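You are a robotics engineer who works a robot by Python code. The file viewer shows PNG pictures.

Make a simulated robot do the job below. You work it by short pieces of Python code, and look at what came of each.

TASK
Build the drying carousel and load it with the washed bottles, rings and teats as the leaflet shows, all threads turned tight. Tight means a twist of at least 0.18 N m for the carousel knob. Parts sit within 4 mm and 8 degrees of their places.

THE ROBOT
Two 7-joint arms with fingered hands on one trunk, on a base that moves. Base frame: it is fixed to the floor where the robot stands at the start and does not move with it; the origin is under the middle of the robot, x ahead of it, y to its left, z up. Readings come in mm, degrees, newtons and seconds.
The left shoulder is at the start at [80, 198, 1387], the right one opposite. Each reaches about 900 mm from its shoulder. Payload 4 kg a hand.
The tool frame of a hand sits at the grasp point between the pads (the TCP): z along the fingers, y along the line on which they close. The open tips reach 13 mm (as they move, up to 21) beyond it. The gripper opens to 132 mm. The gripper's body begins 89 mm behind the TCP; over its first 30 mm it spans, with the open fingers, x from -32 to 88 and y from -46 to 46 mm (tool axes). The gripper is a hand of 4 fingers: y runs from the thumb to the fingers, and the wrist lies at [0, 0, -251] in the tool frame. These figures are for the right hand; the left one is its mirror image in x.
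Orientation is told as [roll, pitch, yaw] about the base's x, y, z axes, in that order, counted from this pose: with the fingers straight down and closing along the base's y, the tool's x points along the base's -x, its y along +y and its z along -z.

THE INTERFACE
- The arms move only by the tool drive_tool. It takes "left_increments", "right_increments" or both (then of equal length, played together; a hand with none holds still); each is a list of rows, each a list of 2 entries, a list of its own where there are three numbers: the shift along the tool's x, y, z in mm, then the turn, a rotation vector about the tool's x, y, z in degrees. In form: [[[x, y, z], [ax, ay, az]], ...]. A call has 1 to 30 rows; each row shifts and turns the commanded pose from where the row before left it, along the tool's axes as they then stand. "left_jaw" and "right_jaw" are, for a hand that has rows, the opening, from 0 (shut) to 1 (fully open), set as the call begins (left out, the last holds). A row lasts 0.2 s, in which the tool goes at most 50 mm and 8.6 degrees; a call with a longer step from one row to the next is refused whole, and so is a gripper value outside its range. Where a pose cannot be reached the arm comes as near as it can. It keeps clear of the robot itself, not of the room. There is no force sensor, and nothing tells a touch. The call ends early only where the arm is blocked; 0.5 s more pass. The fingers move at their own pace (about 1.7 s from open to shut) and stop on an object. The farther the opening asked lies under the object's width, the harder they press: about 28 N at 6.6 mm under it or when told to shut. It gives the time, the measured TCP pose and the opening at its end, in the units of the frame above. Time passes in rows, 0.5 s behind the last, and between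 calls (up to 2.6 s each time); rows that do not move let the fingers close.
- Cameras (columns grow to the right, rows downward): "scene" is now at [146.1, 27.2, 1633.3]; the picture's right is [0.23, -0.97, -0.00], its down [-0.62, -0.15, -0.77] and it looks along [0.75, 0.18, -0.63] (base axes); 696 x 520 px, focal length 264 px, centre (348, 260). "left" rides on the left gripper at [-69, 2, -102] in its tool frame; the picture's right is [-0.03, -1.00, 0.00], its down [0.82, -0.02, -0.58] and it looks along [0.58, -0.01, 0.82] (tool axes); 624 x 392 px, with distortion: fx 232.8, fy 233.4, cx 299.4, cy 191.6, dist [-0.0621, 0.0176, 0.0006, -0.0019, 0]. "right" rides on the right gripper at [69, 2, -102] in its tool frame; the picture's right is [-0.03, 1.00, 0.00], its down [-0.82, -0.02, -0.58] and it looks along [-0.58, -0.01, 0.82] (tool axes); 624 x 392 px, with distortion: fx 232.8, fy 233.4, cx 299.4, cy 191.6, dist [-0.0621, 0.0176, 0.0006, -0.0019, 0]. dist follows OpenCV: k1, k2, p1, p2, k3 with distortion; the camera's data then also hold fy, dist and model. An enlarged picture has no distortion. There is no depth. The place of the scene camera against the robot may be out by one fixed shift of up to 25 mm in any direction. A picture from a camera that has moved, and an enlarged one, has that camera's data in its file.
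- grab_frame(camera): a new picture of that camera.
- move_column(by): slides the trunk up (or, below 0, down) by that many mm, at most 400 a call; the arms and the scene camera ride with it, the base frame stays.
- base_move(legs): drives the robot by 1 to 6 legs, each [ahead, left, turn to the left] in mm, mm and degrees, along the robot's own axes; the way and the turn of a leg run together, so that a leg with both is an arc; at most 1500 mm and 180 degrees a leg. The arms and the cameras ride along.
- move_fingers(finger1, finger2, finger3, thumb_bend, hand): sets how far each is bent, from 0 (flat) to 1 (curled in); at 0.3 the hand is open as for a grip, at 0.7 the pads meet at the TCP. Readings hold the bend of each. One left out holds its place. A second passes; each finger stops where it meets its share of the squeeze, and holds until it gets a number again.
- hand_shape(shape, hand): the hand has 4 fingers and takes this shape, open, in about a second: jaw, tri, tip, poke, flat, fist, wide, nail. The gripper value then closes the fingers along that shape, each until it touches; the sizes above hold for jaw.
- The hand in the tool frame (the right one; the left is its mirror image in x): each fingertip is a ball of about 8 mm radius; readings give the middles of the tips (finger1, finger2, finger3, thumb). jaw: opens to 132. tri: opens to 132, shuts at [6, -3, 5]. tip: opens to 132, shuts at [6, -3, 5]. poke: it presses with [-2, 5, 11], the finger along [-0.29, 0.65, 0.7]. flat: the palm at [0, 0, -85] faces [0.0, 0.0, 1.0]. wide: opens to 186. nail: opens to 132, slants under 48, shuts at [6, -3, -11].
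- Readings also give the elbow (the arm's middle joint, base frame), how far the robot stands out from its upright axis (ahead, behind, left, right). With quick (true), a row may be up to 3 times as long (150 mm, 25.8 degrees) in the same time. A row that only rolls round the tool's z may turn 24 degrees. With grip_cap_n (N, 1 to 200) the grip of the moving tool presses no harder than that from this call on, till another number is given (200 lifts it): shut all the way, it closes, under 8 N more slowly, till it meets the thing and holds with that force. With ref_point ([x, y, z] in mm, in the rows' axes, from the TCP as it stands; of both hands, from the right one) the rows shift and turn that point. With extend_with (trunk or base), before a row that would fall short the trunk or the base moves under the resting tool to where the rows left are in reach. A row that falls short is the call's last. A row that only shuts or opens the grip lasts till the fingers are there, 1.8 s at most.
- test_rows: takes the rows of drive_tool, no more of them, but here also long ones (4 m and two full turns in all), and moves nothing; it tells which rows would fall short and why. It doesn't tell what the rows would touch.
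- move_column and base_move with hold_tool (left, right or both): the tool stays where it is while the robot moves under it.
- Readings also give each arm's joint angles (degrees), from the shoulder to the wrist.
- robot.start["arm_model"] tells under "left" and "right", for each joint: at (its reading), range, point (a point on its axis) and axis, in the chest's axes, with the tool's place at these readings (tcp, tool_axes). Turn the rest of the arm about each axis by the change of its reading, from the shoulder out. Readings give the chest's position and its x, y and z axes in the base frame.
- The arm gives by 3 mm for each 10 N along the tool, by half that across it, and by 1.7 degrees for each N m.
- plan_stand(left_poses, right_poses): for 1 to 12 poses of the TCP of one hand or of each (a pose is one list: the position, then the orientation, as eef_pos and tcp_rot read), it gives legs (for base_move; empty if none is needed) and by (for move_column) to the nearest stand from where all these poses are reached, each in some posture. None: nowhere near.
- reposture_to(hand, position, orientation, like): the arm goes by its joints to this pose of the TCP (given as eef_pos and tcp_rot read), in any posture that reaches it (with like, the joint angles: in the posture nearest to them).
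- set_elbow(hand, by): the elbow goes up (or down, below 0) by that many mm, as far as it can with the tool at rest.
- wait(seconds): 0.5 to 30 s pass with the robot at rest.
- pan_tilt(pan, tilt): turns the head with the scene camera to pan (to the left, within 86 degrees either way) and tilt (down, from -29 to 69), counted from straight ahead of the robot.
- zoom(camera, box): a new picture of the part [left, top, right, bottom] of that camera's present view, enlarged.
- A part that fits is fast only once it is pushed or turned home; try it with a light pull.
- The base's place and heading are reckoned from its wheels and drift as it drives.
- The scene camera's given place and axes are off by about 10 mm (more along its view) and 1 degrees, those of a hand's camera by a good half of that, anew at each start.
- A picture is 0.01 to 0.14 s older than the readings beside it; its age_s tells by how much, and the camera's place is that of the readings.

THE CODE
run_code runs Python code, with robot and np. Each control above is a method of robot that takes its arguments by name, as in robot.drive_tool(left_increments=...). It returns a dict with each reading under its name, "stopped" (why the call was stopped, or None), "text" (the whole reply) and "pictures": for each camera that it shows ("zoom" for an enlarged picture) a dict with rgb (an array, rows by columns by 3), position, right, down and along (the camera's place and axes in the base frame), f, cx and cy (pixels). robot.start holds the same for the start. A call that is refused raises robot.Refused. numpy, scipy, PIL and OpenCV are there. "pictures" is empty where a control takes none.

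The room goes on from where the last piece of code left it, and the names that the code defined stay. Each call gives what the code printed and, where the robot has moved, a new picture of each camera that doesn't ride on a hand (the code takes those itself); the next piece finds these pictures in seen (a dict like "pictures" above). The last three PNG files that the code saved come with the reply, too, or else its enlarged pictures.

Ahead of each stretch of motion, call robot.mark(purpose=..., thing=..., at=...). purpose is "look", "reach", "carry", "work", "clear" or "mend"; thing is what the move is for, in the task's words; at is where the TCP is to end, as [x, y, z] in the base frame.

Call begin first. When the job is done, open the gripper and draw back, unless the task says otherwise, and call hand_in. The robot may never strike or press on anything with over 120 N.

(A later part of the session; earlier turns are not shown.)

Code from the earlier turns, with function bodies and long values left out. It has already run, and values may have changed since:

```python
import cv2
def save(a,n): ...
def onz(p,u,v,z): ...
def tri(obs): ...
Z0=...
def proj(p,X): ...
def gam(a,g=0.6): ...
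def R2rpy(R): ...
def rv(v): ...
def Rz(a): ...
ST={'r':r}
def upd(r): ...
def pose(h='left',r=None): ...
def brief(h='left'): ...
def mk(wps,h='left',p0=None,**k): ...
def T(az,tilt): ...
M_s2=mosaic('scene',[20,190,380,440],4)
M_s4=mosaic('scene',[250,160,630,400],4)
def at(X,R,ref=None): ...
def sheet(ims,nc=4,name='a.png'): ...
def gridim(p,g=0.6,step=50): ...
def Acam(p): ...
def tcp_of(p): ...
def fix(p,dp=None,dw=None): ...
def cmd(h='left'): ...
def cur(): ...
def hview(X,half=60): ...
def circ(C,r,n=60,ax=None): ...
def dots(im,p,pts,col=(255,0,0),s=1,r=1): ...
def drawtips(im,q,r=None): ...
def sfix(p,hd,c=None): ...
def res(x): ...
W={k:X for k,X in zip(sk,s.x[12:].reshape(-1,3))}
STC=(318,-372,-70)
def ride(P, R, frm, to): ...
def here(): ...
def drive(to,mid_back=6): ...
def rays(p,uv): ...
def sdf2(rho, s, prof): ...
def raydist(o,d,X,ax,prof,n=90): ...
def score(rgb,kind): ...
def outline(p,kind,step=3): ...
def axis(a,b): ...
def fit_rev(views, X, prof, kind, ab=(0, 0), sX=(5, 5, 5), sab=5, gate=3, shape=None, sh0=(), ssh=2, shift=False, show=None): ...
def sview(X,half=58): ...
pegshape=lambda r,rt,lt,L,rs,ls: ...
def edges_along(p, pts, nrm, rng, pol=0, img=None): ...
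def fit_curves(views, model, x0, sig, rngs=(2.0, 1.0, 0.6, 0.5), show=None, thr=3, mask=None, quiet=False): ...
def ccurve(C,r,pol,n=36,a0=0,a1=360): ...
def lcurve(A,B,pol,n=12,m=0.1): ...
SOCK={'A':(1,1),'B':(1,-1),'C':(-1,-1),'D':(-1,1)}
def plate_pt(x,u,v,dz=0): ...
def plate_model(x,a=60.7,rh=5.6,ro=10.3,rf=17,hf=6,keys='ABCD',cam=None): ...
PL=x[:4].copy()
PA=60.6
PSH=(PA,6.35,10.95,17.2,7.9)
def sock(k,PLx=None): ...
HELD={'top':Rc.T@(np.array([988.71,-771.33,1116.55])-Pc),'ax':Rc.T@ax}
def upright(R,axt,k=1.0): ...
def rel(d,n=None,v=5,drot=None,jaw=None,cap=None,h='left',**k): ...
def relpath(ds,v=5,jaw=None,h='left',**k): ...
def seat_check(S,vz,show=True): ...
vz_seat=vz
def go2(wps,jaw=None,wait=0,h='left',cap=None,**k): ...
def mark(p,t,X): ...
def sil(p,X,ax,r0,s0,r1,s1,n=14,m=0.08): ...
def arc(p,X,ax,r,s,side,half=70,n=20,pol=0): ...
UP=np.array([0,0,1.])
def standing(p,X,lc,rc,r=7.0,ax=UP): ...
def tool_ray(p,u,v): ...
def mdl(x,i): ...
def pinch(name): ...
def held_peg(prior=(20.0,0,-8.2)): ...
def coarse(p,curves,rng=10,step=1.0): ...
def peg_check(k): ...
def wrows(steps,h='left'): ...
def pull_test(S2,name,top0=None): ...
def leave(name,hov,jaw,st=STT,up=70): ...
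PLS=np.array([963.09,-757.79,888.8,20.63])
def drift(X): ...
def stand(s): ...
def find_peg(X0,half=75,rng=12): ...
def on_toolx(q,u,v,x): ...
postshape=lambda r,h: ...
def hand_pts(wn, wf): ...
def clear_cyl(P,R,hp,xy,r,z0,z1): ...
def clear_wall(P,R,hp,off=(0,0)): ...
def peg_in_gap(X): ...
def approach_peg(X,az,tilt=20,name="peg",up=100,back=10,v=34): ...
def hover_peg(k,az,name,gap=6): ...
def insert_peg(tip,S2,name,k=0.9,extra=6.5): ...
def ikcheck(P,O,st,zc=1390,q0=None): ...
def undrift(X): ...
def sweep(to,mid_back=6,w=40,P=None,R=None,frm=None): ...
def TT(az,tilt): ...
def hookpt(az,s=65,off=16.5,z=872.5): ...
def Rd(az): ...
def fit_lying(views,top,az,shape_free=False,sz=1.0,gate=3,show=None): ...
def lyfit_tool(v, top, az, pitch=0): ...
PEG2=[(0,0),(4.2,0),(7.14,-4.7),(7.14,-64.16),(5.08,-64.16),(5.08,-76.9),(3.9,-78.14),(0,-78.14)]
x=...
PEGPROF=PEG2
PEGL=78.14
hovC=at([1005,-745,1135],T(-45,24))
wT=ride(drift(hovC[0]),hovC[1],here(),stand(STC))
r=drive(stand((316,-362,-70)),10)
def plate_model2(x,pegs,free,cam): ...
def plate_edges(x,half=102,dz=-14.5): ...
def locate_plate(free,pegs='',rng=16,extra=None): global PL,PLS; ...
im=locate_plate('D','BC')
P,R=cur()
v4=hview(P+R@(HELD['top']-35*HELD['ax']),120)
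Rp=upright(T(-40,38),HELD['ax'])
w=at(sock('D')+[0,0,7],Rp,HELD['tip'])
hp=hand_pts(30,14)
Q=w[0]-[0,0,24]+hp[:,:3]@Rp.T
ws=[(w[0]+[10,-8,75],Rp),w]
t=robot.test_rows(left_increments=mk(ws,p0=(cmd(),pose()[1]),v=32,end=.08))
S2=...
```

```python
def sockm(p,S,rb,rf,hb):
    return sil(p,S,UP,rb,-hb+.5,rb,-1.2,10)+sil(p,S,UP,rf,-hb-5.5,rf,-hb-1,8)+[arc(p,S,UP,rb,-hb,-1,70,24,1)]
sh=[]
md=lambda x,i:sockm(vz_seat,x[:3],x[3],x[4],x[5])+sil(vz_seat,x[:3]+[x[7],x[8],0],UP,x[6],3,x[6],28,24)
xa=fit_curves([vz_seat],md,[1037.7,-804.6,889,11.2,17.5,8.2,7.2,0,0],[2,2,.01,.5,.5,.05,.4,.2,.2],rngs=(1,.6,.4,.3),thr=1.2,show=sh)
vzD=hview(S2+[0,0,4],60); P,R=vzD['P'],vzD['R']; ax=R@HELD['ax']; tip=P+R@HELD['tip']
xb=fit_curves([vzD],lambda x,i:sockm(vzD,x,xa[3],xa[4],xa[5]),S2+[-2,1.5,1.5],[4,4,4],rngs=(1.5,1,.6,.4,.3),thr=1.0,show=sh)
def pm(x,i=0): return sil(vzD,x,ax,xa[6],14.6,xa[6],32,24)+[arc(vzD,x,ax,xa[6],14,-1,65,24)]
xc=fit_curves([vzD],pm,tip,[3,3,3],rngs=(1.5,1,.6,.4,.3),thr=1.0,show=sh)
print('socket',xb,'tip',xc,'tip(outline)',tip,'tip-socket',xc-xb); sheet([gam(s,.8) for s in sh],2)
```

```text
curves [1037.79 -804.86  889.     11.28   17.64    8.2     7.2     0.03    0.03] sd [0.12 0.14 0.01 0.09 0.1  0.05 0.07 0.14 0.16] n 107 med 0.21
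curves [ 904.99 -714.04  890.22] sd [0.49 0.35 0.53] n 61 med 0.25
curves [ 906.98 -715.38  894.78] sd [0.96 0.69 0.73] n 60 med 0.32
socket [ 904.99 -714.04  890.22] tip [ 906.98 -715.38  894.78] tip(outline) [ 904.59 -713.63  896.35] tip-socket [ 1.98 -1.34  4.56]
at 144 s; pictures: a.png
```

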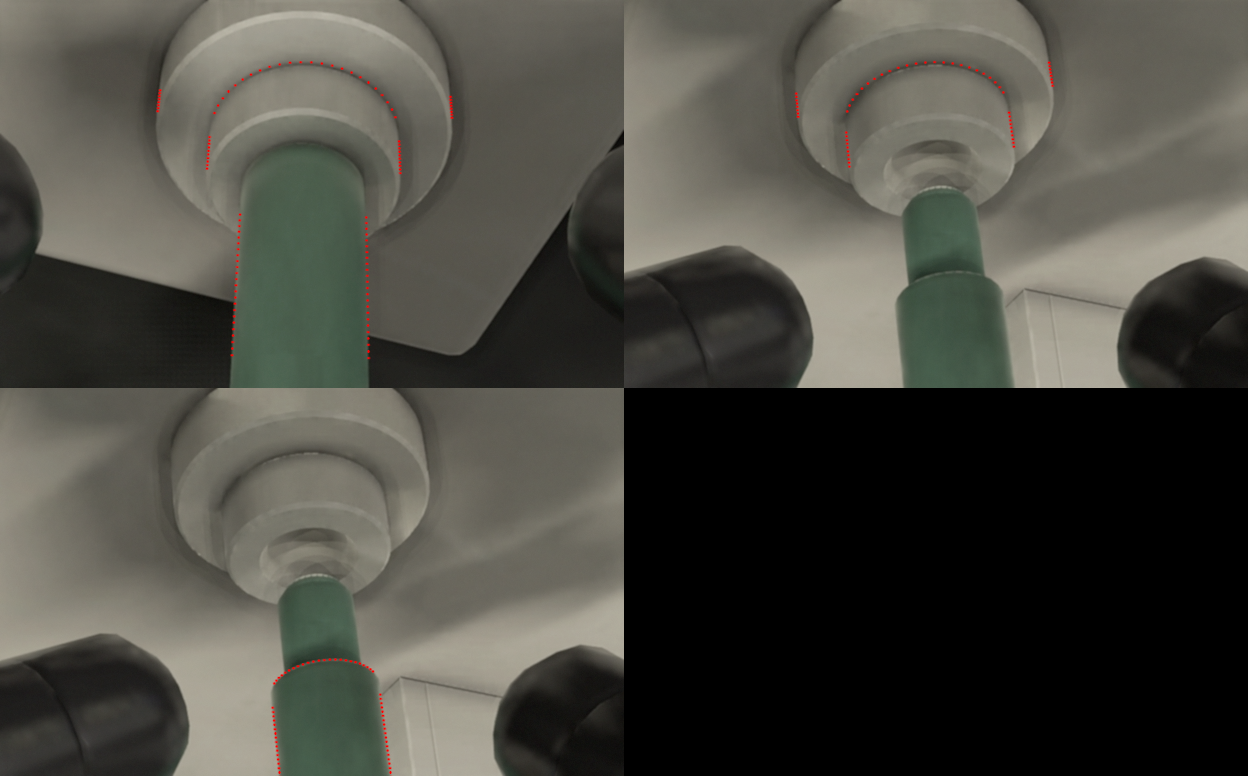

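```python
S2=xb.copy(); mark("carry","fourth peg",pose()[0]+[0,0,-19])
r=upd(robot.drive_tool(left_increments=wrows([[-.15,.8,-2],[0,0,-2.5],[0,0,-2.5],[0,0,-2]]))); print(r['left_fingertips'],cmd()-cur()[0])
def pegstate():
    vz=hview(S2+[0,0,6],60); vh=hview(S2+[0,0,32],120); aw=vh['R']@HELD['ax']
    x=fit_rev([vh],vh['P']+vh['R']@HELD['top'],PEGPROF,'green',ab=np.degrees(np.arctan(aw[:2]/aw[2])),sX=(1,1,2),sab=2.5,gate=3); print('top in tool',vh['R'].T@(x[:3]-vh['P']),HELD['top'],'top over socket',x[2]-S2[2])
    sheet([gam(vz['rgb'],.8),gam(vh['rgb'],.8)],2); return x
x=pegstate()
```

```text
[[-17.6, 22.0, 4.7], [18.2, 7.3, 4.3], [18.2, -16.7, 7.3], [-18.0, -23.3, 5.0]] [-0.3  -0.45 -1.16]
fit [ 902.36 -713.17  965.94   -0.96    0.86] sd [0.72 0.53 0.23 0.64 0.48] n [195] rms 0.13
top in tool [35.35 -6.29 -2.03] [34.47 -6.22 -1.76] top over socket 75.7255425889606
at 145 s; pictures: scene, a.png
```

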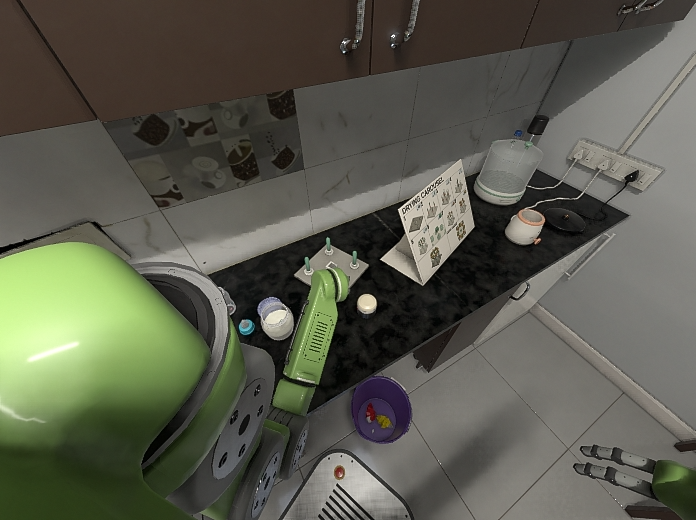

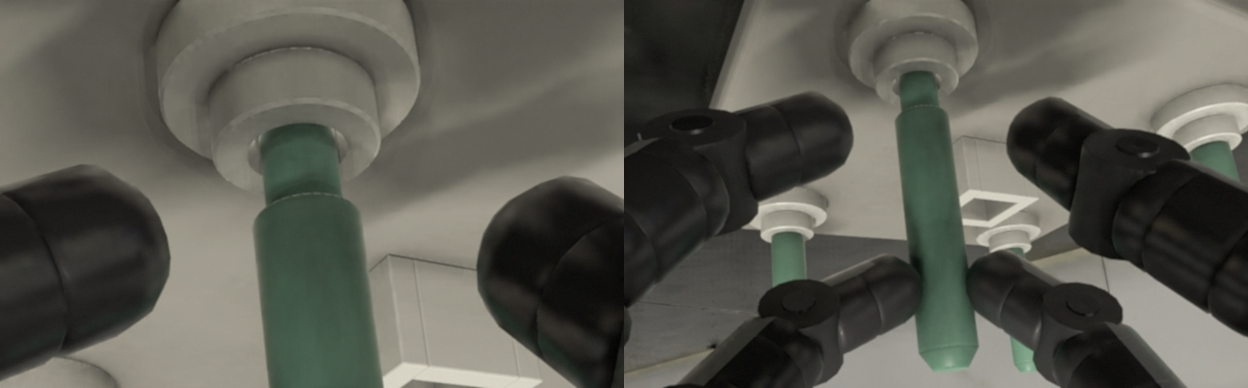

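```python
mark("work","fourth peg",pose()[0]+[0,0,-12])
r=upd(robot.drive_tool(left_increments=wrows([[.7,-.6,-2.5],[.4,-.3,-3.5],[0,0,-3.5],[0,0,-3],[0,0,-2.5],[0,0,-1.5]]))); print(r['left_fingertips'],cmd()-cur()[0]); x=pegstate()
```

```text
[[-17.6, 22.0, 4.7], [18.0, 6.6, 4.1], [17.9, -17.9, 7.9], [-18.0, -23.3, 5.0]] [ 0.57 -0.26 -3.48]
fit [ 903.52 -713.1   956.09   -1.65    1.07] sd [0.73 0.52 0.23 1.03 0.74] n [162] rms 0.11
top in tool [36.94 -7.8  -4.15] [34.47 -6.22 -1.76] top over socket 65.8784381631358
at 147 s; pictures: scene, a.png
```

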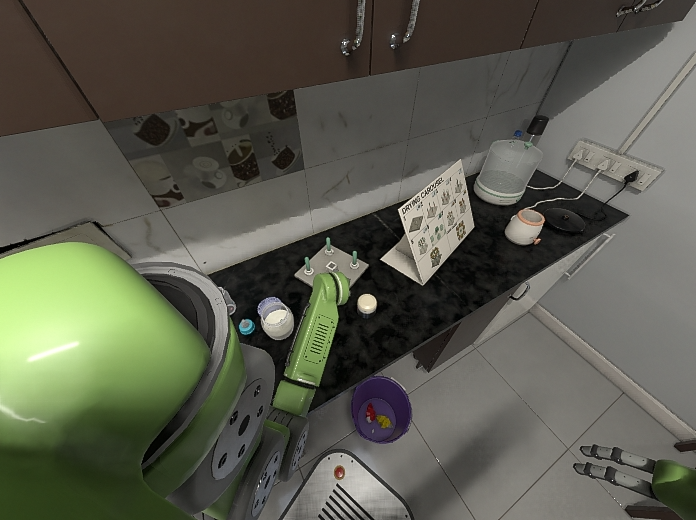

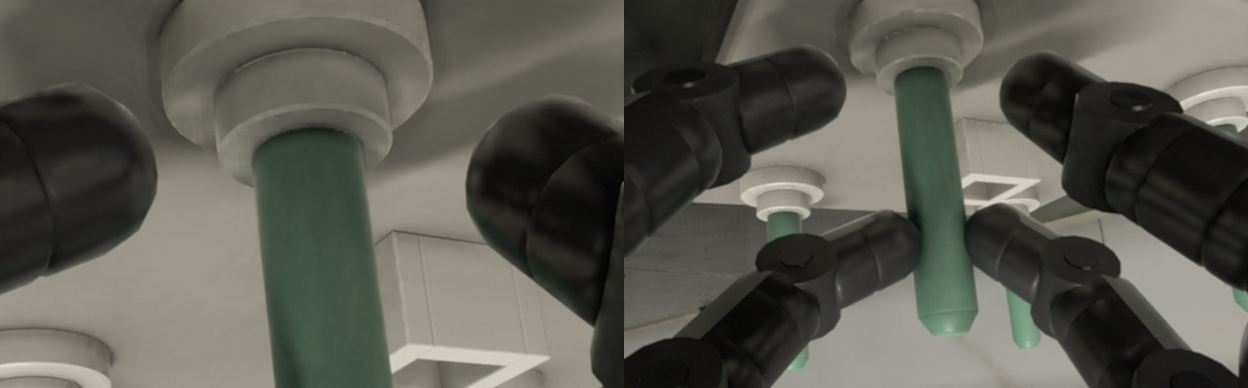

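```python
r=upd(robot.drive_tool(left_increments=wrows([[0,0,5],[0,0,4.5]]))); print(r['left_fingertips'],cmd()-cur()[0]); x=pegstate()
```

```text
[[-17.6, 22.0, 4.7], [18.1, 9.7, 6.2], [16.8, -18.3, 8.4], [-18.0, -23.3, 5.0]] [-1.55 -0.32  0.2 ]
fit [ 904.6  -714.43  956.08   -0.53    0.17] sd [0.72 0.53 0.25 1.   0.73] n [178] rms 0.11
top in tool [33.22 -5.67  0.06] [34.47 -6.22 -1.76] top over socket 65.86703738672736
at 147 s; pictures: scene, a.png
```

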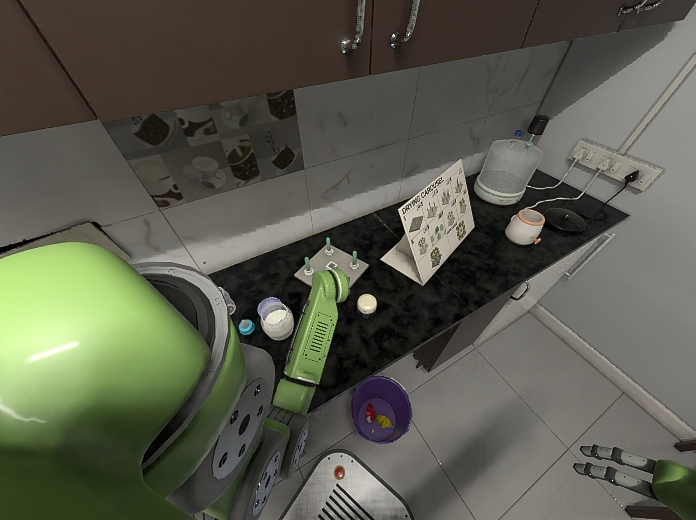

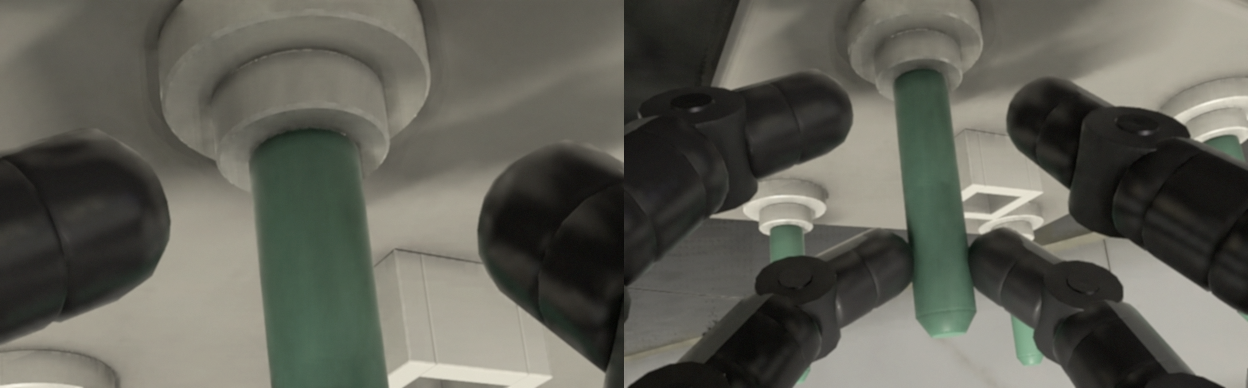

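```python
P,R=pose(); trav=(drift([1035,-668,1115]),T(-36,16))
mark("clear","fourth peg",trav[0])
go2([(P+[-8,7,70],R),(P+[60,-10,150],T(-38,24)),trav],jaw=0.58,wait=1,v=44,cap=200,blend=70)
q4=sfix(M_s4,-35.3); q2=sfix(M_s2,0); q0=sfix(Z0,0); sh0=np.array([1.7,1.96,0])
def both(a,b,z): 
    o=[onz(q2,*a,z)+sh0]+([onz(q0,*b,z)+sh0] if b else []); return np.mean(o,0),np.round(o,0).tolist()
print('b2',tri([(q4,253,552),(dict(q2,position=q2['position']+sh0),489,527),(dict(q0,position=q0['position']+sh0),386,271)]))
print('b3',tri([(q4,348,563),(dict(q2,position=q2['position']+sh0),596,480),(dict(q0,position=q0['position']+sh0),464,290)]))
print('b4',tri([(q4,299,725),(dict(q2,position=q2['position']+sh0),617,603),(dict(q0,position=q0['position']+sh0),422,391)]))
print('b1',both((235,620),(239,227),951))
for n,a,b in (('t1',(292,739),(212,315)),('t2',(529,623),(358,356)),('t3',(641,572),(437,381))): print(n,both(a,b,899))
for n,a,b in (('r1',(298,826),(180,369)),('r2',(409,689),(272,339)),('r3',(430,762),(254,394)),('r4',(553,705),(331,420))): print(n,both(a,b,878))
print('knob',both((334,518),(306,199),880))
vs=sview(PL[:3]+[0,0,20]); save(vs['rgb'],'a.png')
```

```text
rows 11 err [-1.02  0.57 -0.3 ] [-0.18 -0.24 -0.  ]
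t 151.5 pos [1049.3, -642.3, 1114.7] rot [0.0, 16.3, 144.0] w 77.9 q [42.6, 26.2, 37.5, 63.7, 125.7, 144.5, 24.1] elb [751.6, -484.3, 1200.8] base [321.1, -377.4, -68.3] chestz 1394.5
b2 (array([906.19,  42.38, 947.2 ]), [1.4, 2.4, 2.0])
b3 (array([897.98, -32.71, 944.72]), [0.5, 2.6, 2.5])
b4 (array([766.59,  -3.97, 942.96]), [0.3, 1.4, 1.2])
b1 (array([940.08, 196.61, 951.  ]), [[942.0, 198.0, 951.0], [938.0, 195.0, 951.0]])
t1 (array([859.52, 205.56, 899.  ]), [[859.0, 206.0, 899.0], [860.0, 205.0, 899.0]])
t2 (array([837.35,  56.45, 899.  ]), [[838.0, 57.0, 899.0], [837.0, 56.0, 899.0]])
t3 (array([822.2, -20.8, 899. ]), [[822.0, -22.0, 899.0], [822.0, -19.0, 899.0]])
r1 (array([802.67, 223.31, 878.  ]), [[804.0, 224.0, 878.0], [802.0, 223.0, 878.0]])
r2 (array([861.92, 143.35, 878.  ]), [[863.0, 143.0, 878.0], [861.0, 144.0, 878.0]])
r3 (array([787.64, 146.66, 878.  ]), [[789.0, 147.0, 878.0], [787.0, 147.0, 878.0]])
r4 (array([771.48,  70.19, 878.  ]), [[771.0, 69.0, 878.0], [772.0, 71.0, 878.0]])
knob (array([1086.49,  147.79,  880.  ]), [[1087.0, 148.0, 880.0], [1086.0, 148.0, 880.0]])
at 152 s; pictures: scene, a.png
```

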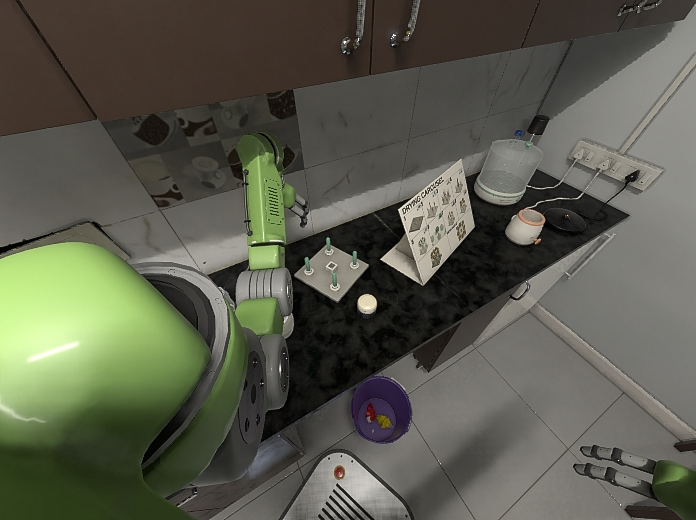

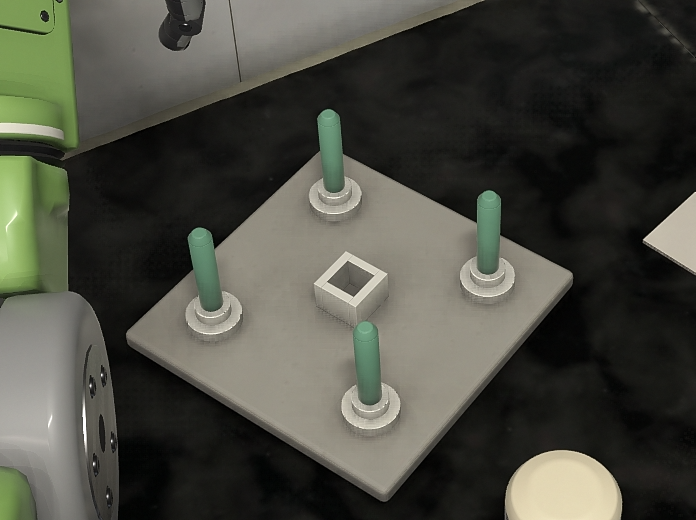

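```python
MAP={'b1':[939,196],'b2':[904,42],'b3':[895.5,-32.7],'b4':[764,-4],'t1':[859.5,205.5],'t2':[837.3,56.4],'t3':[822.2,-20.8],'t4':[985,190],'r1':[802.7,223.3],'r2':[862,143.3],'r3':[787.6,146.7],'r4':[771.5,70.2],'knob':[1086.5,147.8],'post':[1141,123],'hub':[1052,0]}
ZB=950
def bottle_clear(k,others,az,tilt,op,depth):
    P,R=at([*MAP[k],ZB-depth],T(az,tilt),[1,0,5]); hp=hand_pts(op,op)
    return min([clear_cyl(P,R,hp,MAP[o],27,860,ZB) for o in others]+[999]),clear_cyl(P,R,hp,MAP[k],26.5,860,ZB)
for k,o in (('b3',['b2','b4']),('b2',['b3','b4'])):
    for az in (-50,-35,-20,0,20,35,50,65): print(k,az,np.round(bottle_clear(k,o,az,16,68,20),1))
for k,st,az in (('b1',(333,-130,-33),20),('b2',(330,-230,-38),50),('b3',(330,-230,-38),20),('b4',(325,-330,-45),40)):
    print(k,ikcheck(*at([*MAP[k],930],T(az,16),[1,0,5]),st),ikcheck(*at([*MAP[k],1030],T(az,16),[1,0,5]),st))
```

```text
b3 -50 [-11.8  10.6]
b3 -35 [-19.6  10.6]
b3 -20 [-16.2  10.6]
b3 0 [-11.9  10.6]
b3 20 [-10.   10.6]
b3 35 [ 0.1 10.6]
b3 50 [11.3 10.6]
b3 65 [22.9 10.6]
b2 -50 [ 1.8 10.6]
b2 -35 [-8.9 10.6]
b2 -20 [-13.2  10.6]
b2 0 [-11.1  10.6]
b2 20 [-20.   10.6]
b2 35 [-12.2  10.6]
b2 50 [-1.2 10.6]
b2 65 [13.  10.6]
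b1 (array([ 59.,   0.,  27.,  85., 141., 120.,  43.]), np.float64(0.0), array([ 605.,   42., 1090.])) (array([ 59.,   1.,  40.,  86., 124., 145.,  27.]), np.float64(0.0), array([ 632.,   55., 1120.]))
b2 (array([ 56.,  -7.,  26.,  96., 126., 127.,  74.]), np.float64(0.0), array([ 580., -101., 1077.])) (array([ 56.,  -8.,  44.,  94., 104., 156.,  50.]), np.float64(0.0), array([ 611.,  -91., 1109.]))
b3 (array([ 50., -14.,  27., 103., 134., 125.,  53.]), np.float64(0.0), array([ 544., -116., 1072.])) (array([ 50., -17.,  48., 101., 112., 154.,  31.]), np.float64(0.0), array([ 578., -109., 1103.]))
b4 (array([ 91., -23.,  27., 112., 137., 126.,  40.]), np.float64(0.0), array([ 509., -258., 1071.])) (array([ 91., -28.,  51., 108., 116., 155.,  19.]), np.float64(0.0), array([ 533., -232., 1102.]))
at 152 s; pictures: none, as the robot has not moved
```

```python
mark("reach","first bottle",drift([*MAP['b1'],930])); r=drive(stand((331,-130,-33)))
vs=sview(drift([960,40,900]),75); vh=hview(drift([1100,60,885]),130)
for v in (vs,vh):
    for k in ('bigL','smL','hub'): dots(v['rgb'],v,circ(drift(W[k]),8,12))
    for k in ('b1','b2','b3','b4'): dots(v['rgb'],v,circ(drift([*MAP[k],ZB-3]),24,24),(0,0,255))
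sheet([vs['rgb'],vh['rgb']],2)
```

```text
[[-107.1, 60.4, 18.77], [-72.8, 99.4, 18.77]] took 3.0
t 154.5 pos [1062.6, 104.4, 1114.3] rot [0.2, 16.3, -178.1] w 77.9 q [42.6, 26.0, 37.7, 63.7, 125.6, 144.7, 24.0] elb [730.3, 46.0, 1201.6] base [329.7, -131.7, -30.7] chestz 1393.3
at 155 s; pictures: scene, a.png
```

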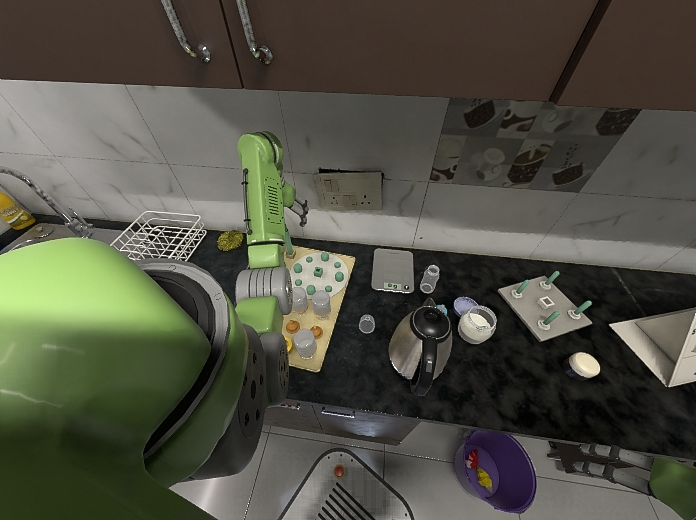

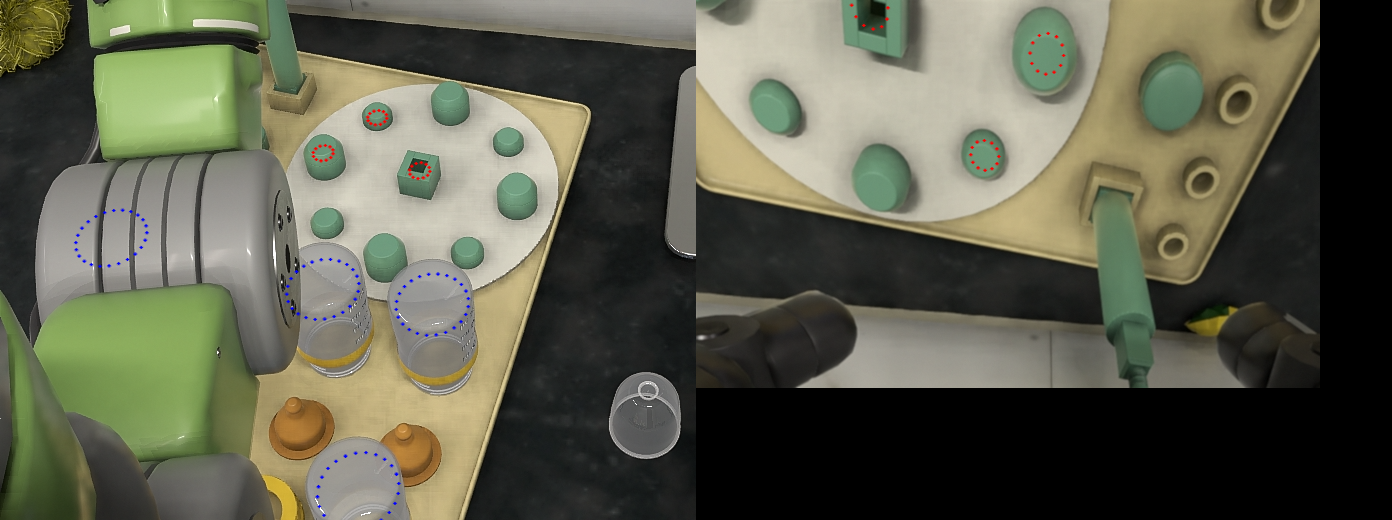

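```python
GC=np.array([1.,0,5])
Xb=drift([*MAP['b1'],ZB])+[3,0,0]; az=24; u=Rz(az)@[1,0,0]
w=at(Xb-8*u+[0,0,28],T(az,16),GC); mark("reach","first bottle",w[0])
go2([(w[0]+[20,-15,70],T(18,16)),w],v=38,end=.12,blend=60)
vb=hview(Xb-[0,0,45],125); save(cv2.resize(gridim(vb,.8),None,fx=2,fy=2,interpolation=cv2.INTER_CUBIC),'a.png')
vb2=hview(Xb-[0,0,75],70); save(cv2.resize(gridim(vb2,.8),None,fx=2,fy=2,interpolation=cv2.INTER_CUBIC),'b.png')
```

```text
rows 9 err [ 0.51 -0.43  1.27] [-0.05 -0.13 -0.03]
t 156.8 pos [914.8, 212.1, 983.8] rot [0.1, 16.1, -156.0] w 77.9 q [58.6, 0.1, 31.1, 89.3, 133.1, 131.8, 38.3] elb [601.0, 54.8, 1103.6] base [329.7, -131.8, -30.8] chestz 1394.2
at 157 s; pictures: scene, a.png, b.png
```

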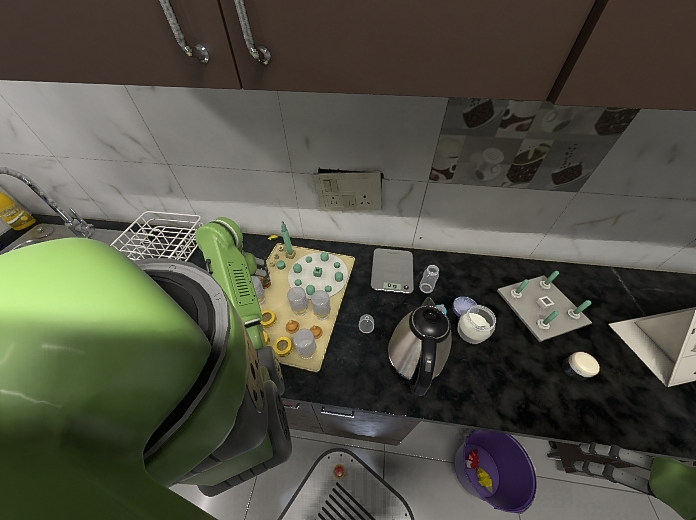

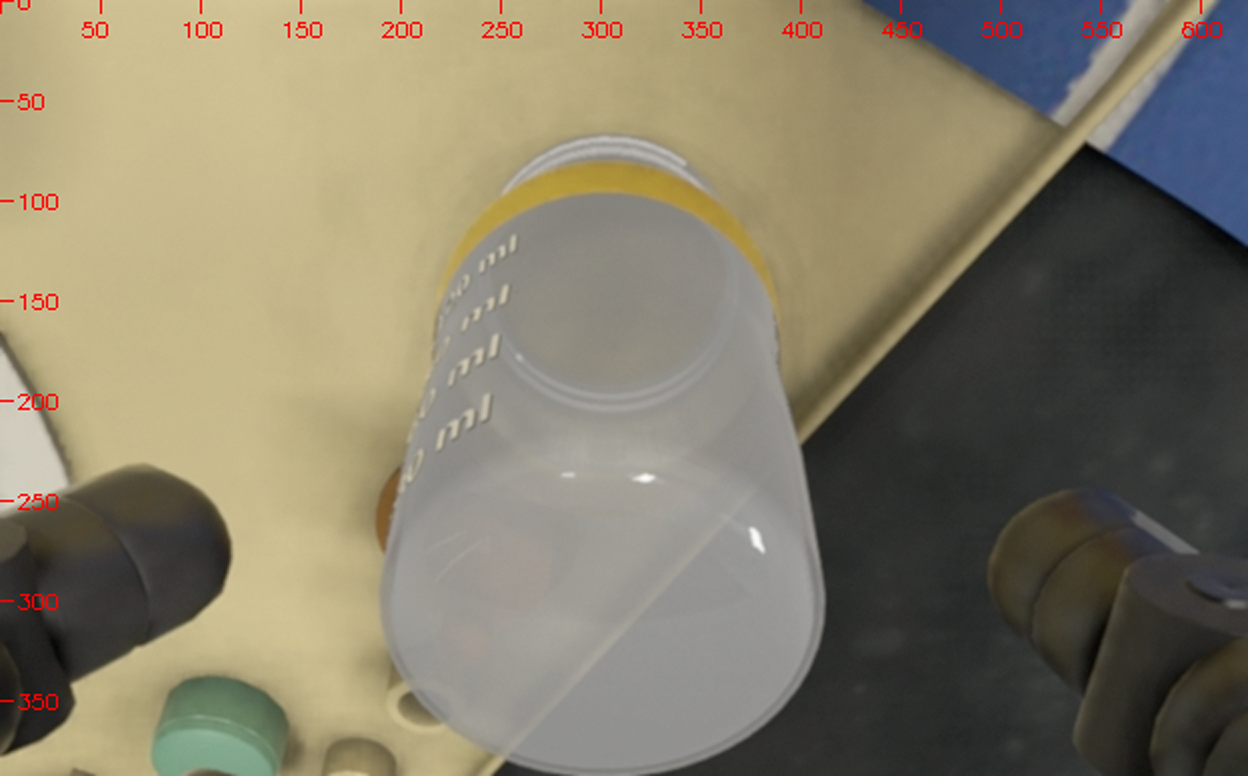

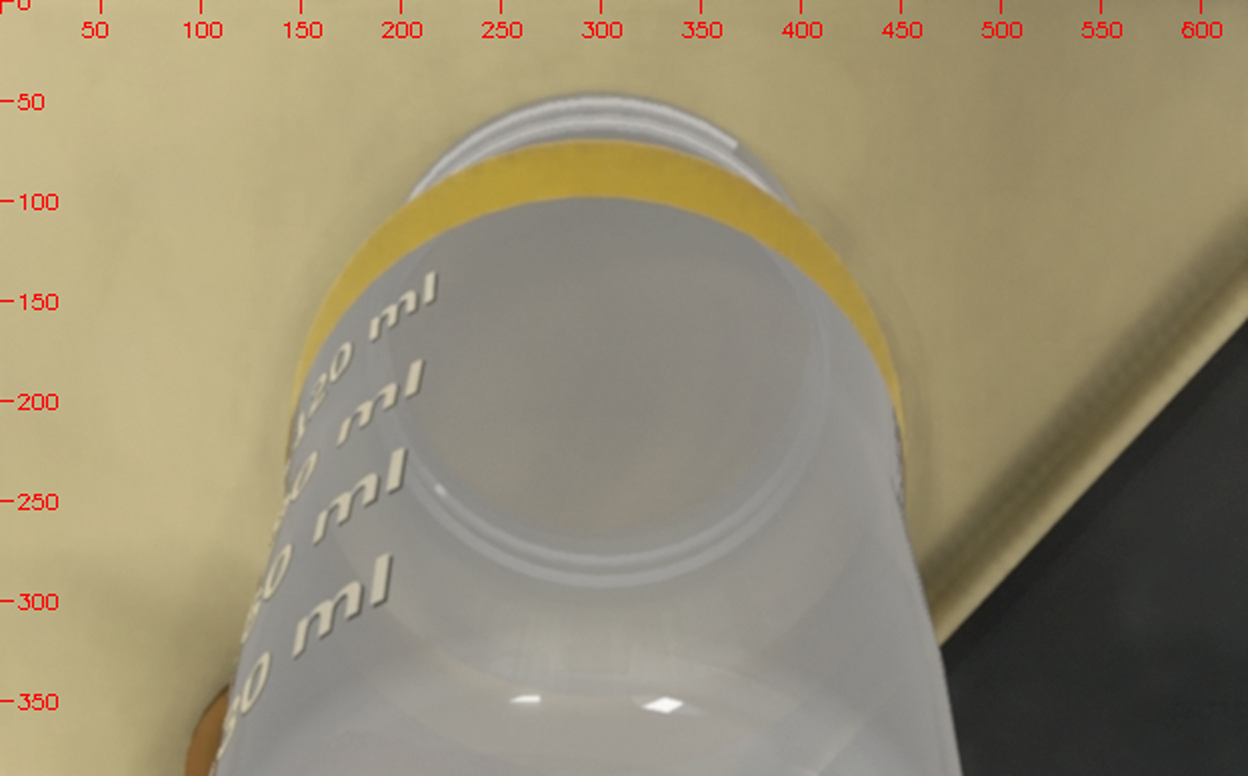

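```python
def chan(p,w=(0,0,1.)):
    q=dict(p); a=p['rgb'].astype(np.float32)@np.array(w,np.float32); q['rgb']=np.clip(np.repeat(a[...,None],3,-1),0,255).astype(np.uint8); return q
ZF=861.0
def bottle_m(p,X,ax,rb,b0,b1,rn,ht,full=True):
    # X: centre of the mouth
    o=[arc(p,X,ax,rb,b0,-1,80,40),arc(p,X,ax,rb,b1,-1,80,40)]+sil(p,X,ax,rb,b1+3,rb,ht-6,20)
    if full: o+=[arc(p,X,ax,rn,1.5,-1,40,16),arc(p,X,ax,rb,ht,1,75,30)]
    return o
print(onz(vb2,300,47,ZF+1.5),onz(vb2,300,293,ZF+6),onz(vb2,186,175,ZF+5),onz(vb2,415,175,ZF+5),onz(vb2,300,277,ZF),onz(vb2,195,170,ZF),onz(vb2,405,170,ZF))
X0=np.array([Xb[0],Xb[1],ZF]); sh=[]; V=[chan(vb),chan(vb2)]
for zb in (880,885,890): print(zb,onz(vb2,300,69,zb),onz(vb2,300,97,zb))
```

```text
[904.49 205.22 862.5 ] [947.66 225.6  867.  ] [934.33 194.07 866.  ] [914.51 235.39 866.  ] [947.49 225.45 861.  ] [935.07 195.86 861.  ] [916.5  234.57 861.  ]
880 [901.61 204.06 880.  ] [905.72 205.99 880.  ]
885 [899.81 203.26 885.  ] [903.81 205.15 885.  ]
890 [898.01 202.47 890.  ] [901.89 204.3  890.  ]
at 157 s; pictures: none, as the robot has not moved
```

```python
sh=[]
x=fit_curves(V,lambda x,i:bottle_m(V[i],np.r_[x[:2],ZF],UP,*x[2:7]),[925.5,215,26.7,20.5,31,22.5,86],[2,2,1.5,3,3,1,4],rngs=(3,2,1,.6,.5),thr=1.5,show=sh)
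BD=x[2:7].copy(); Xb=np.r_[x[:2],ZF]
ims=[]
for v in (vb,vb2):
    im=v['rgb'].copy()
    for c in bottle_m(v,Xb,UP,*BD): dots(im,v,c[0],r=.8)
    ims.append(im)
sheet(ims,2); print(Xb-drift([*MAP['b1'],ZF]))
```

```text
curves [925.79 215.22  27.95  22.95  33.04  23.26  85.97] sd [0.55 0.25 0.19 1.11 1.04 0.55 0.92] n 280 med 0.6
[ 5.06 -1.52  0.  ]
at 157 s; pictures: a.png
```

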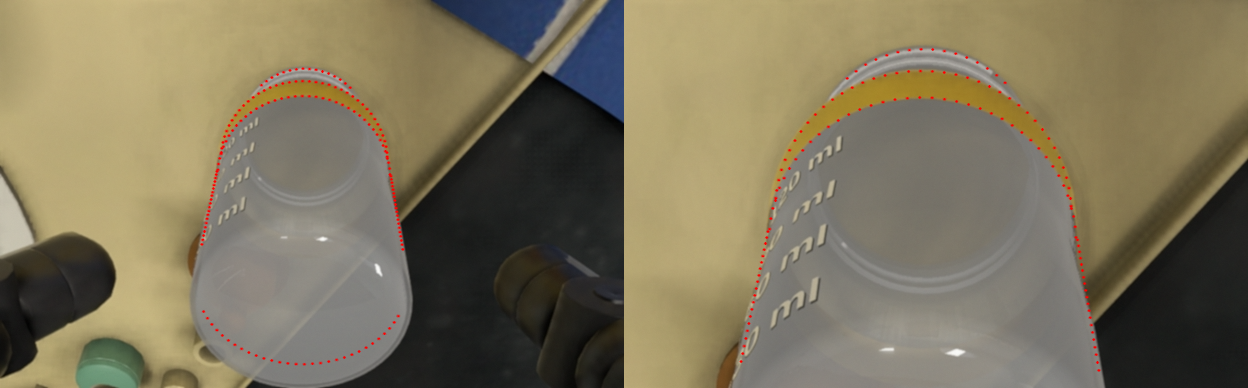

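```python
vb3=hview(Xb+[0,0,55],140); V=[chan(vb3),chan(vb2)]
x=fit_curves(V,lambda x,i:bottle_m(V[i],np.r_[x[:2],ZF],UP,*x[2:7]),[*Xb[:2],28,23,33,23.2,95],[2,2,1.5,3,3,1,4],rngs=(3,2,1,.6,.5),thr=1.5)
BD=x[2:7].copy(); Xb=np.r_[x[:2],ZF]
def drawb(v,X,ax=UP):
    im=v['rgb'].copy()
    for c in bottle_m(v,X,ax,*BD): dots(im,v,c[0],r=.8)
    return im
sheet([drawb(vb3,Xb),drawb(vb2,Xb)],2)
```

```text
curves [925.88 215.22  28.12  23.2   33.29  23.34  95.71] sd [0.56 0.25 0.19 1.13 1.06 0.57 0.67] n 304 med 0.51
at 157 s; pictures: a.png
```

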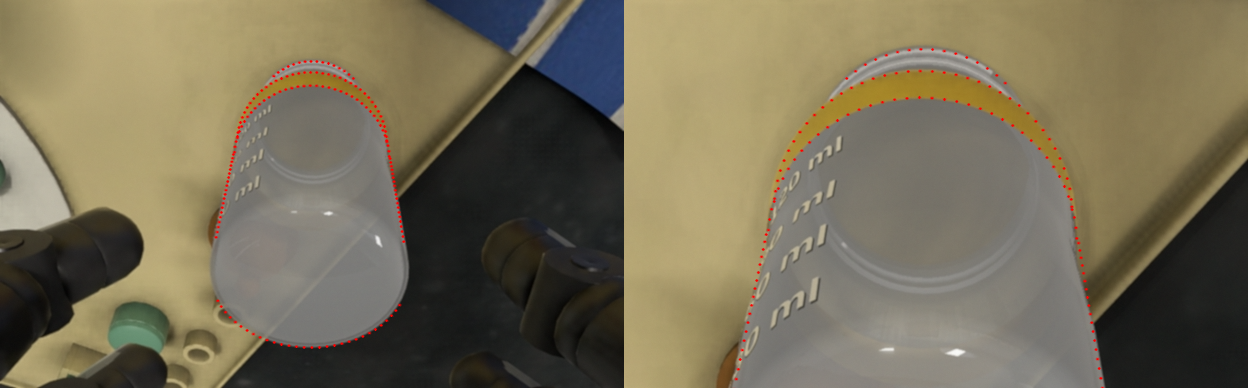

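```python
ZB=958
def grip(jaw,cap,n=1):
    r=upd(robot.drive_tool(left_increments=[[[0,0,0],[0,0,0]]]*n,left_jaw=float(jaw),grip_cap_n=cap)); print('grip',r['time'],r['left_grip_width'],r['left_fingertips']); return r
def bottle_fit(X,ab=(0,0),sX=(3,3,3),sab=3,rng=0,full=False):
    X=np.array(X,float); v1=hview(X+axis(*ab)*45,150); v2=hview(X+axis(*ab)*20,85); V=[chan(v1),chan(v2)]
    def md(x,i):
        ax=axis(*x[3:5]); o=bottle_m(V[i],x[:3],ax,*BD,full=False)
        o[2:]=sil(V[i],x[:3],ax,BD[0],36,BD[0],60,12)
        if i==0: o+=[arc(V[i],x[:3],ax,BD[0],BD[4],1,50,24)]
        return o+[arc(V[i],x[:3],ax,BD[3],1.5,-1,35,12)]
    x0=np.r_[X,ab]
    if rng: d,sc=coarse(V[1],md(x0,1),rng,0.7); x0[:3]+=d
    x=fit_curves(V,md,x0,[*sX,sab,sab],rngs=(2.5,1.5,.8,.5),thr=1.5)
    P,R=v1['P'],v1['R']; HELD.update(tip=R.T@(x[:3]-P),ax=R.T@axis(*x[3:5]))
    print('mouth in tool',HELD['tip'],'ax',HELD['ax']); return x,[drawb(v,x[:3],axis(*x[3:5])) for v in (v1,v2)],v2
w=at([Xb[0],Xb[1],934],T(az,16),GC); mark("reach","first bottle",w[0])
go2([(w[0]+[0,0,32],w[1]),w],v=16,end=.2,blend=10)
grip(0.2,12)
x,ims,v2=bottle_fit(Xb,sX=(3,3,1)); sheet(ims,2)
```

```text
rows 6 err [ 0.96 -0.67  0.97] [ 0.31  0.25 -0.09]
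t 158.3 pos [924.7, 213.6, 939.5] rot [-0.4, 15.9, -156.2] w 77.9 q [57.9, 2.3, 24.5, 86.8, 139.3, 120.7, 45.4] elb [600.2, 51.6, 1093.0] base [329.7, -131.8, -30.8] chestz 1394.2
grip 159.8 41.5 [[-17.4, 27.8, 4.6], [18.3, 27.4, 5.4], [17.7, -26.3, 3.6], [-18.7, -28.5, 4.9]]
curves [930.26 215.23 861.19  -3.08  -0.35] sd [0.23 0.21 0.37 0.36 0.34] n 185 med 0.89
mouth in tool [-16.38   1.27  77.26] ax [ 0.23 -0.02 -0.97]
at 160 s; pictures: scene, a.png
```

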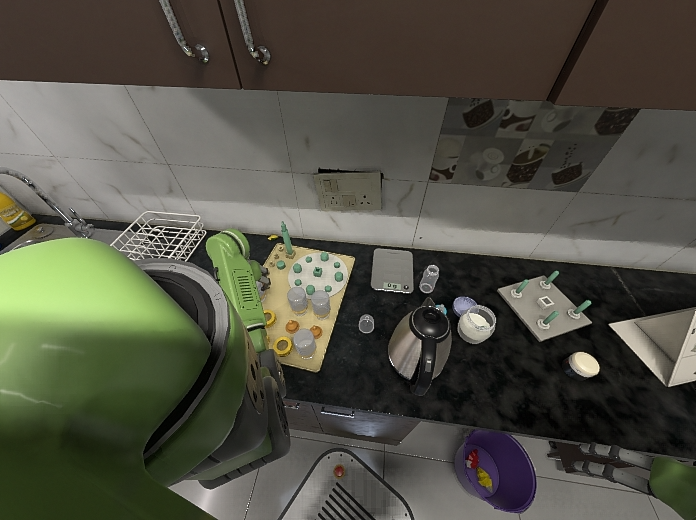

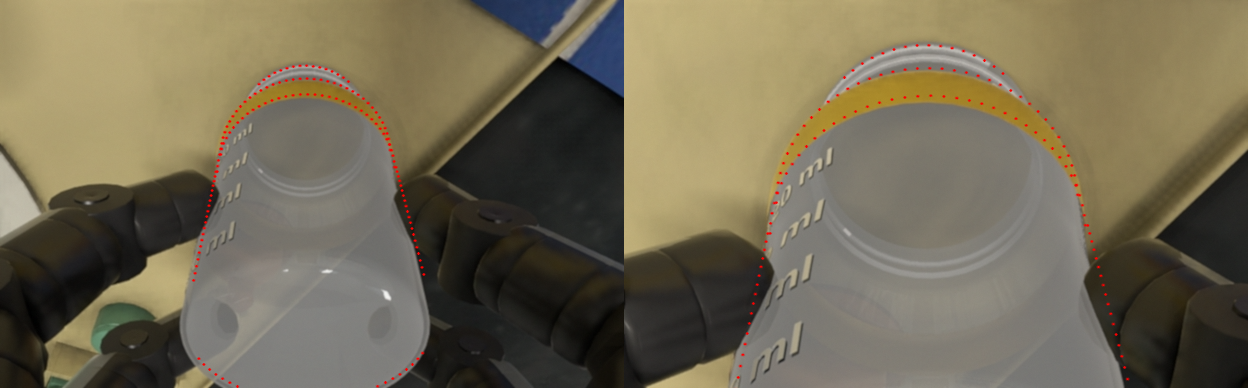

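```python
v1g=hview(Xb+[0,0,50],160); v2g=v2
def prof_from(v,X,zs,rng=3.5):
    c=chan(v); out=[]
    for z in zs:
        rr=[]
        for cv_ in sil(v,X,UP,28,z-1.5,28,z+1.5,7,0):
            pts=cv_[0]; rad=pts-X; rad[:,2]=0; rad/=np.linalg.norm(rad,axis=1)[:,None]
            uv=proj(v,pts); n=proj(v,pts+rad)-uv; ppm=np.linalg.norm(n,axis=1); off,g=edges_along(c,uv,n/ppm[:,None],rng*ppm.mean(),-1); rr.append(28+np.median(off/ppm))
        out.append((z,*np.round(rr,1)))
    return out
print([tuple(map(float,o)) for o in prof_from(vb,Xb,range(26,98,5))])
sheet([cv2.resize(vb['rgb'][40:388,160:450],None,fx=2.2,fy=2.2,interpolation=cv2.INTER_CUBIC),cv2.resize(v1g['rgb'][20:388,160:450],None,fx=2.2,fy=2.2,interpolation=cv2.INTER_CUBIC)],2)
vs=sview(drift([*MAP['b3'],905]),40); save(vs['rgb'],'b.png')
```

```text
[(26.0, 27.7, 27.8), (31.0, 27.6, 27.8), (36.0, 27.5, 27.6), (41.0, 27.1, 27.2), (46.0, 24.6, 27.2), (51.0, 27.1, 27.6), (56.0, 27.6, 28.0), (61.0, 28.3, 28.2), (66.0, 28.5, 28.5), (71.0, 28.4, 28.6), (76.0, 28.5, 28.6), (81.0, 28.5, 28.6), (86.0, 28.5, 28.6), (91.0, 26.9, 28.6), (96.0, 26.7, 28.5)]
at 160 s; pictures: a.png, b.png
```

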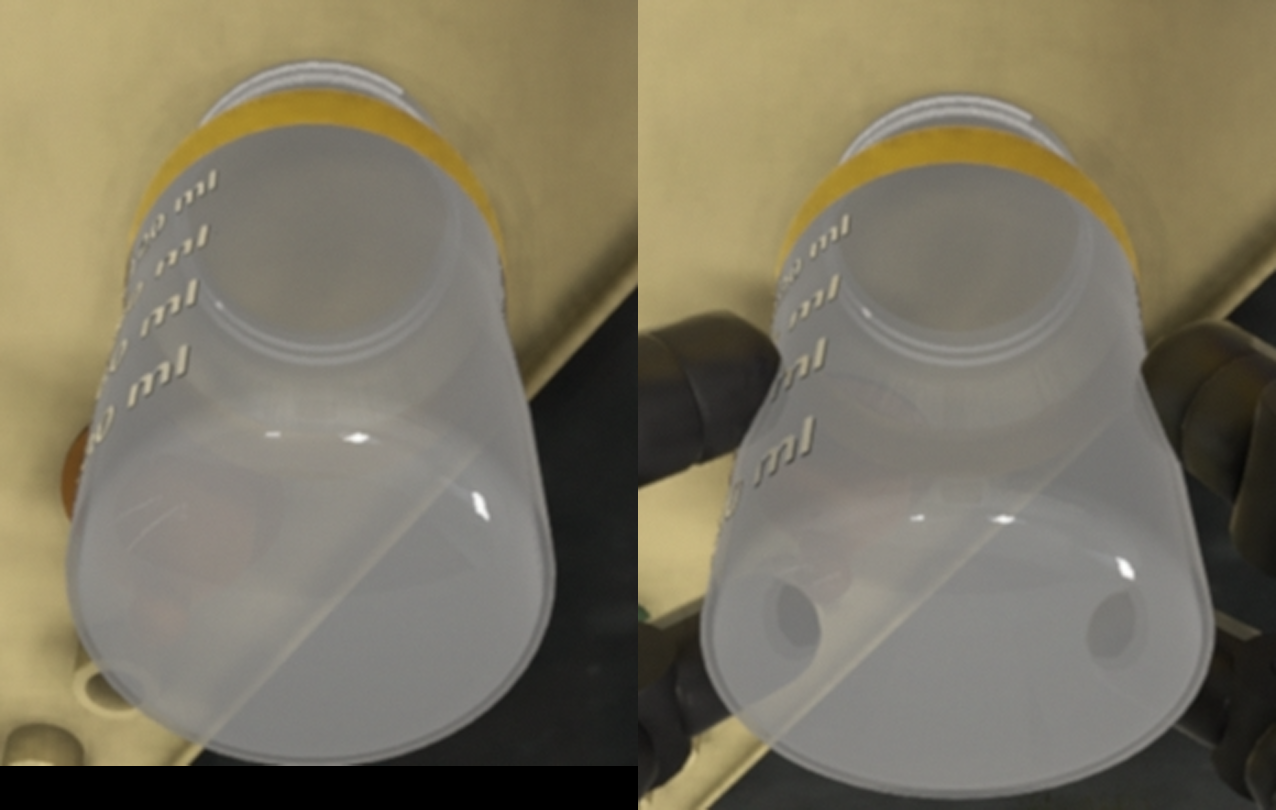

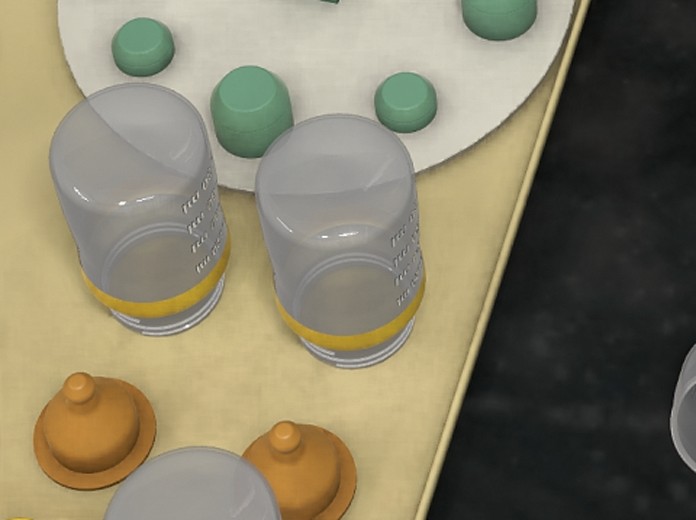

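```python
def bottle_m(p,X,ax,r0,b0,r1,b1,rt,ht,rn=23.3):
    return [arc(p,X,ax,r0,b0,-1,88,44),arc(p,X,ax,r1,b1,-1,72,36),arc(p,X,ax,rt,ht,1,80,40),arc(p,X,ax,rn,1.5,-1,30,8)]+sil(p,X,ax,rt,76,rt,90,10)
V=[chan(vb3),chan(vb2)]
x=fit_curves(V,lambda x,i:bottle_m(V[i],np.r_[x[:2],ZF],UP,*x[2:8]),[*Xb[:2],28,23,27.8,33,28.5,95],[.5,1,1,3,1,3,1,3],rngs=(1.5,1,.6,.4),thr=1.5)
BD=x[2:8].copy(); Xb=np.r_[x[:2],ZF]
def bottle_fit(X,ab=(0,0),sX=(3,3,3),sab=3,rng=0):
    X=np.array(X,float); v1=hview(X+axis(*ab)*55,165); v2=hview(X+axis(*ab)*20,85); V=[chan(v1),chan(v2)]
    def md(x,i):
        o=bottle_m(V[i],x[:3],axis(*x[3:5]),*BD); return o if i==0 else [o[0],o[1],o[3]]
    x0=np.r_[X,ab]
    if rng: d,sc=coarse(V[1],md(x0,1),rng,0.7); x0[:3]+=d
    x=fit_curves(V,md,x0,[*sX,sab,sab],rngs=(2.5,1.5,.8,.5),thr=1.5)
    P,R=v1['P'],v1['R']; HELD.update(tip=R.T@(x[:3]-P),ax=R.T@axis(*x[3:5]))
    print('mouth in tool',HELD['tip'],'ax',HELD['ax']); return x,[drawb(v,x[:3],axis(*x[3:5])) for v in (v1,v2)],v2
x,ims,v2=bottle_fit(Xb+[2,0,0],sX=(3,3,1.5)); sheet([drawb(vb3,Xb),drawb(vb2,Xb)]+ims,2)
```

```text
curves [925.81 215.19  28.17  23.59  28.11  33.44  28.51  95.43] sd [0.11 0.06 0.11 0.43 0.16 0.53 0.09 0.21] n 249 med 0.43
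curves [929.11 214.87 863.47  -1.75  -0.59] sd [0.14 0.12 0.16 0.18 0.15] n 241 med 0.45
mouth in tool [-16.91   1.13  74.73] ax [ 0.24 -0.01 -0.97]
at 160 s; pictures: a.png
```

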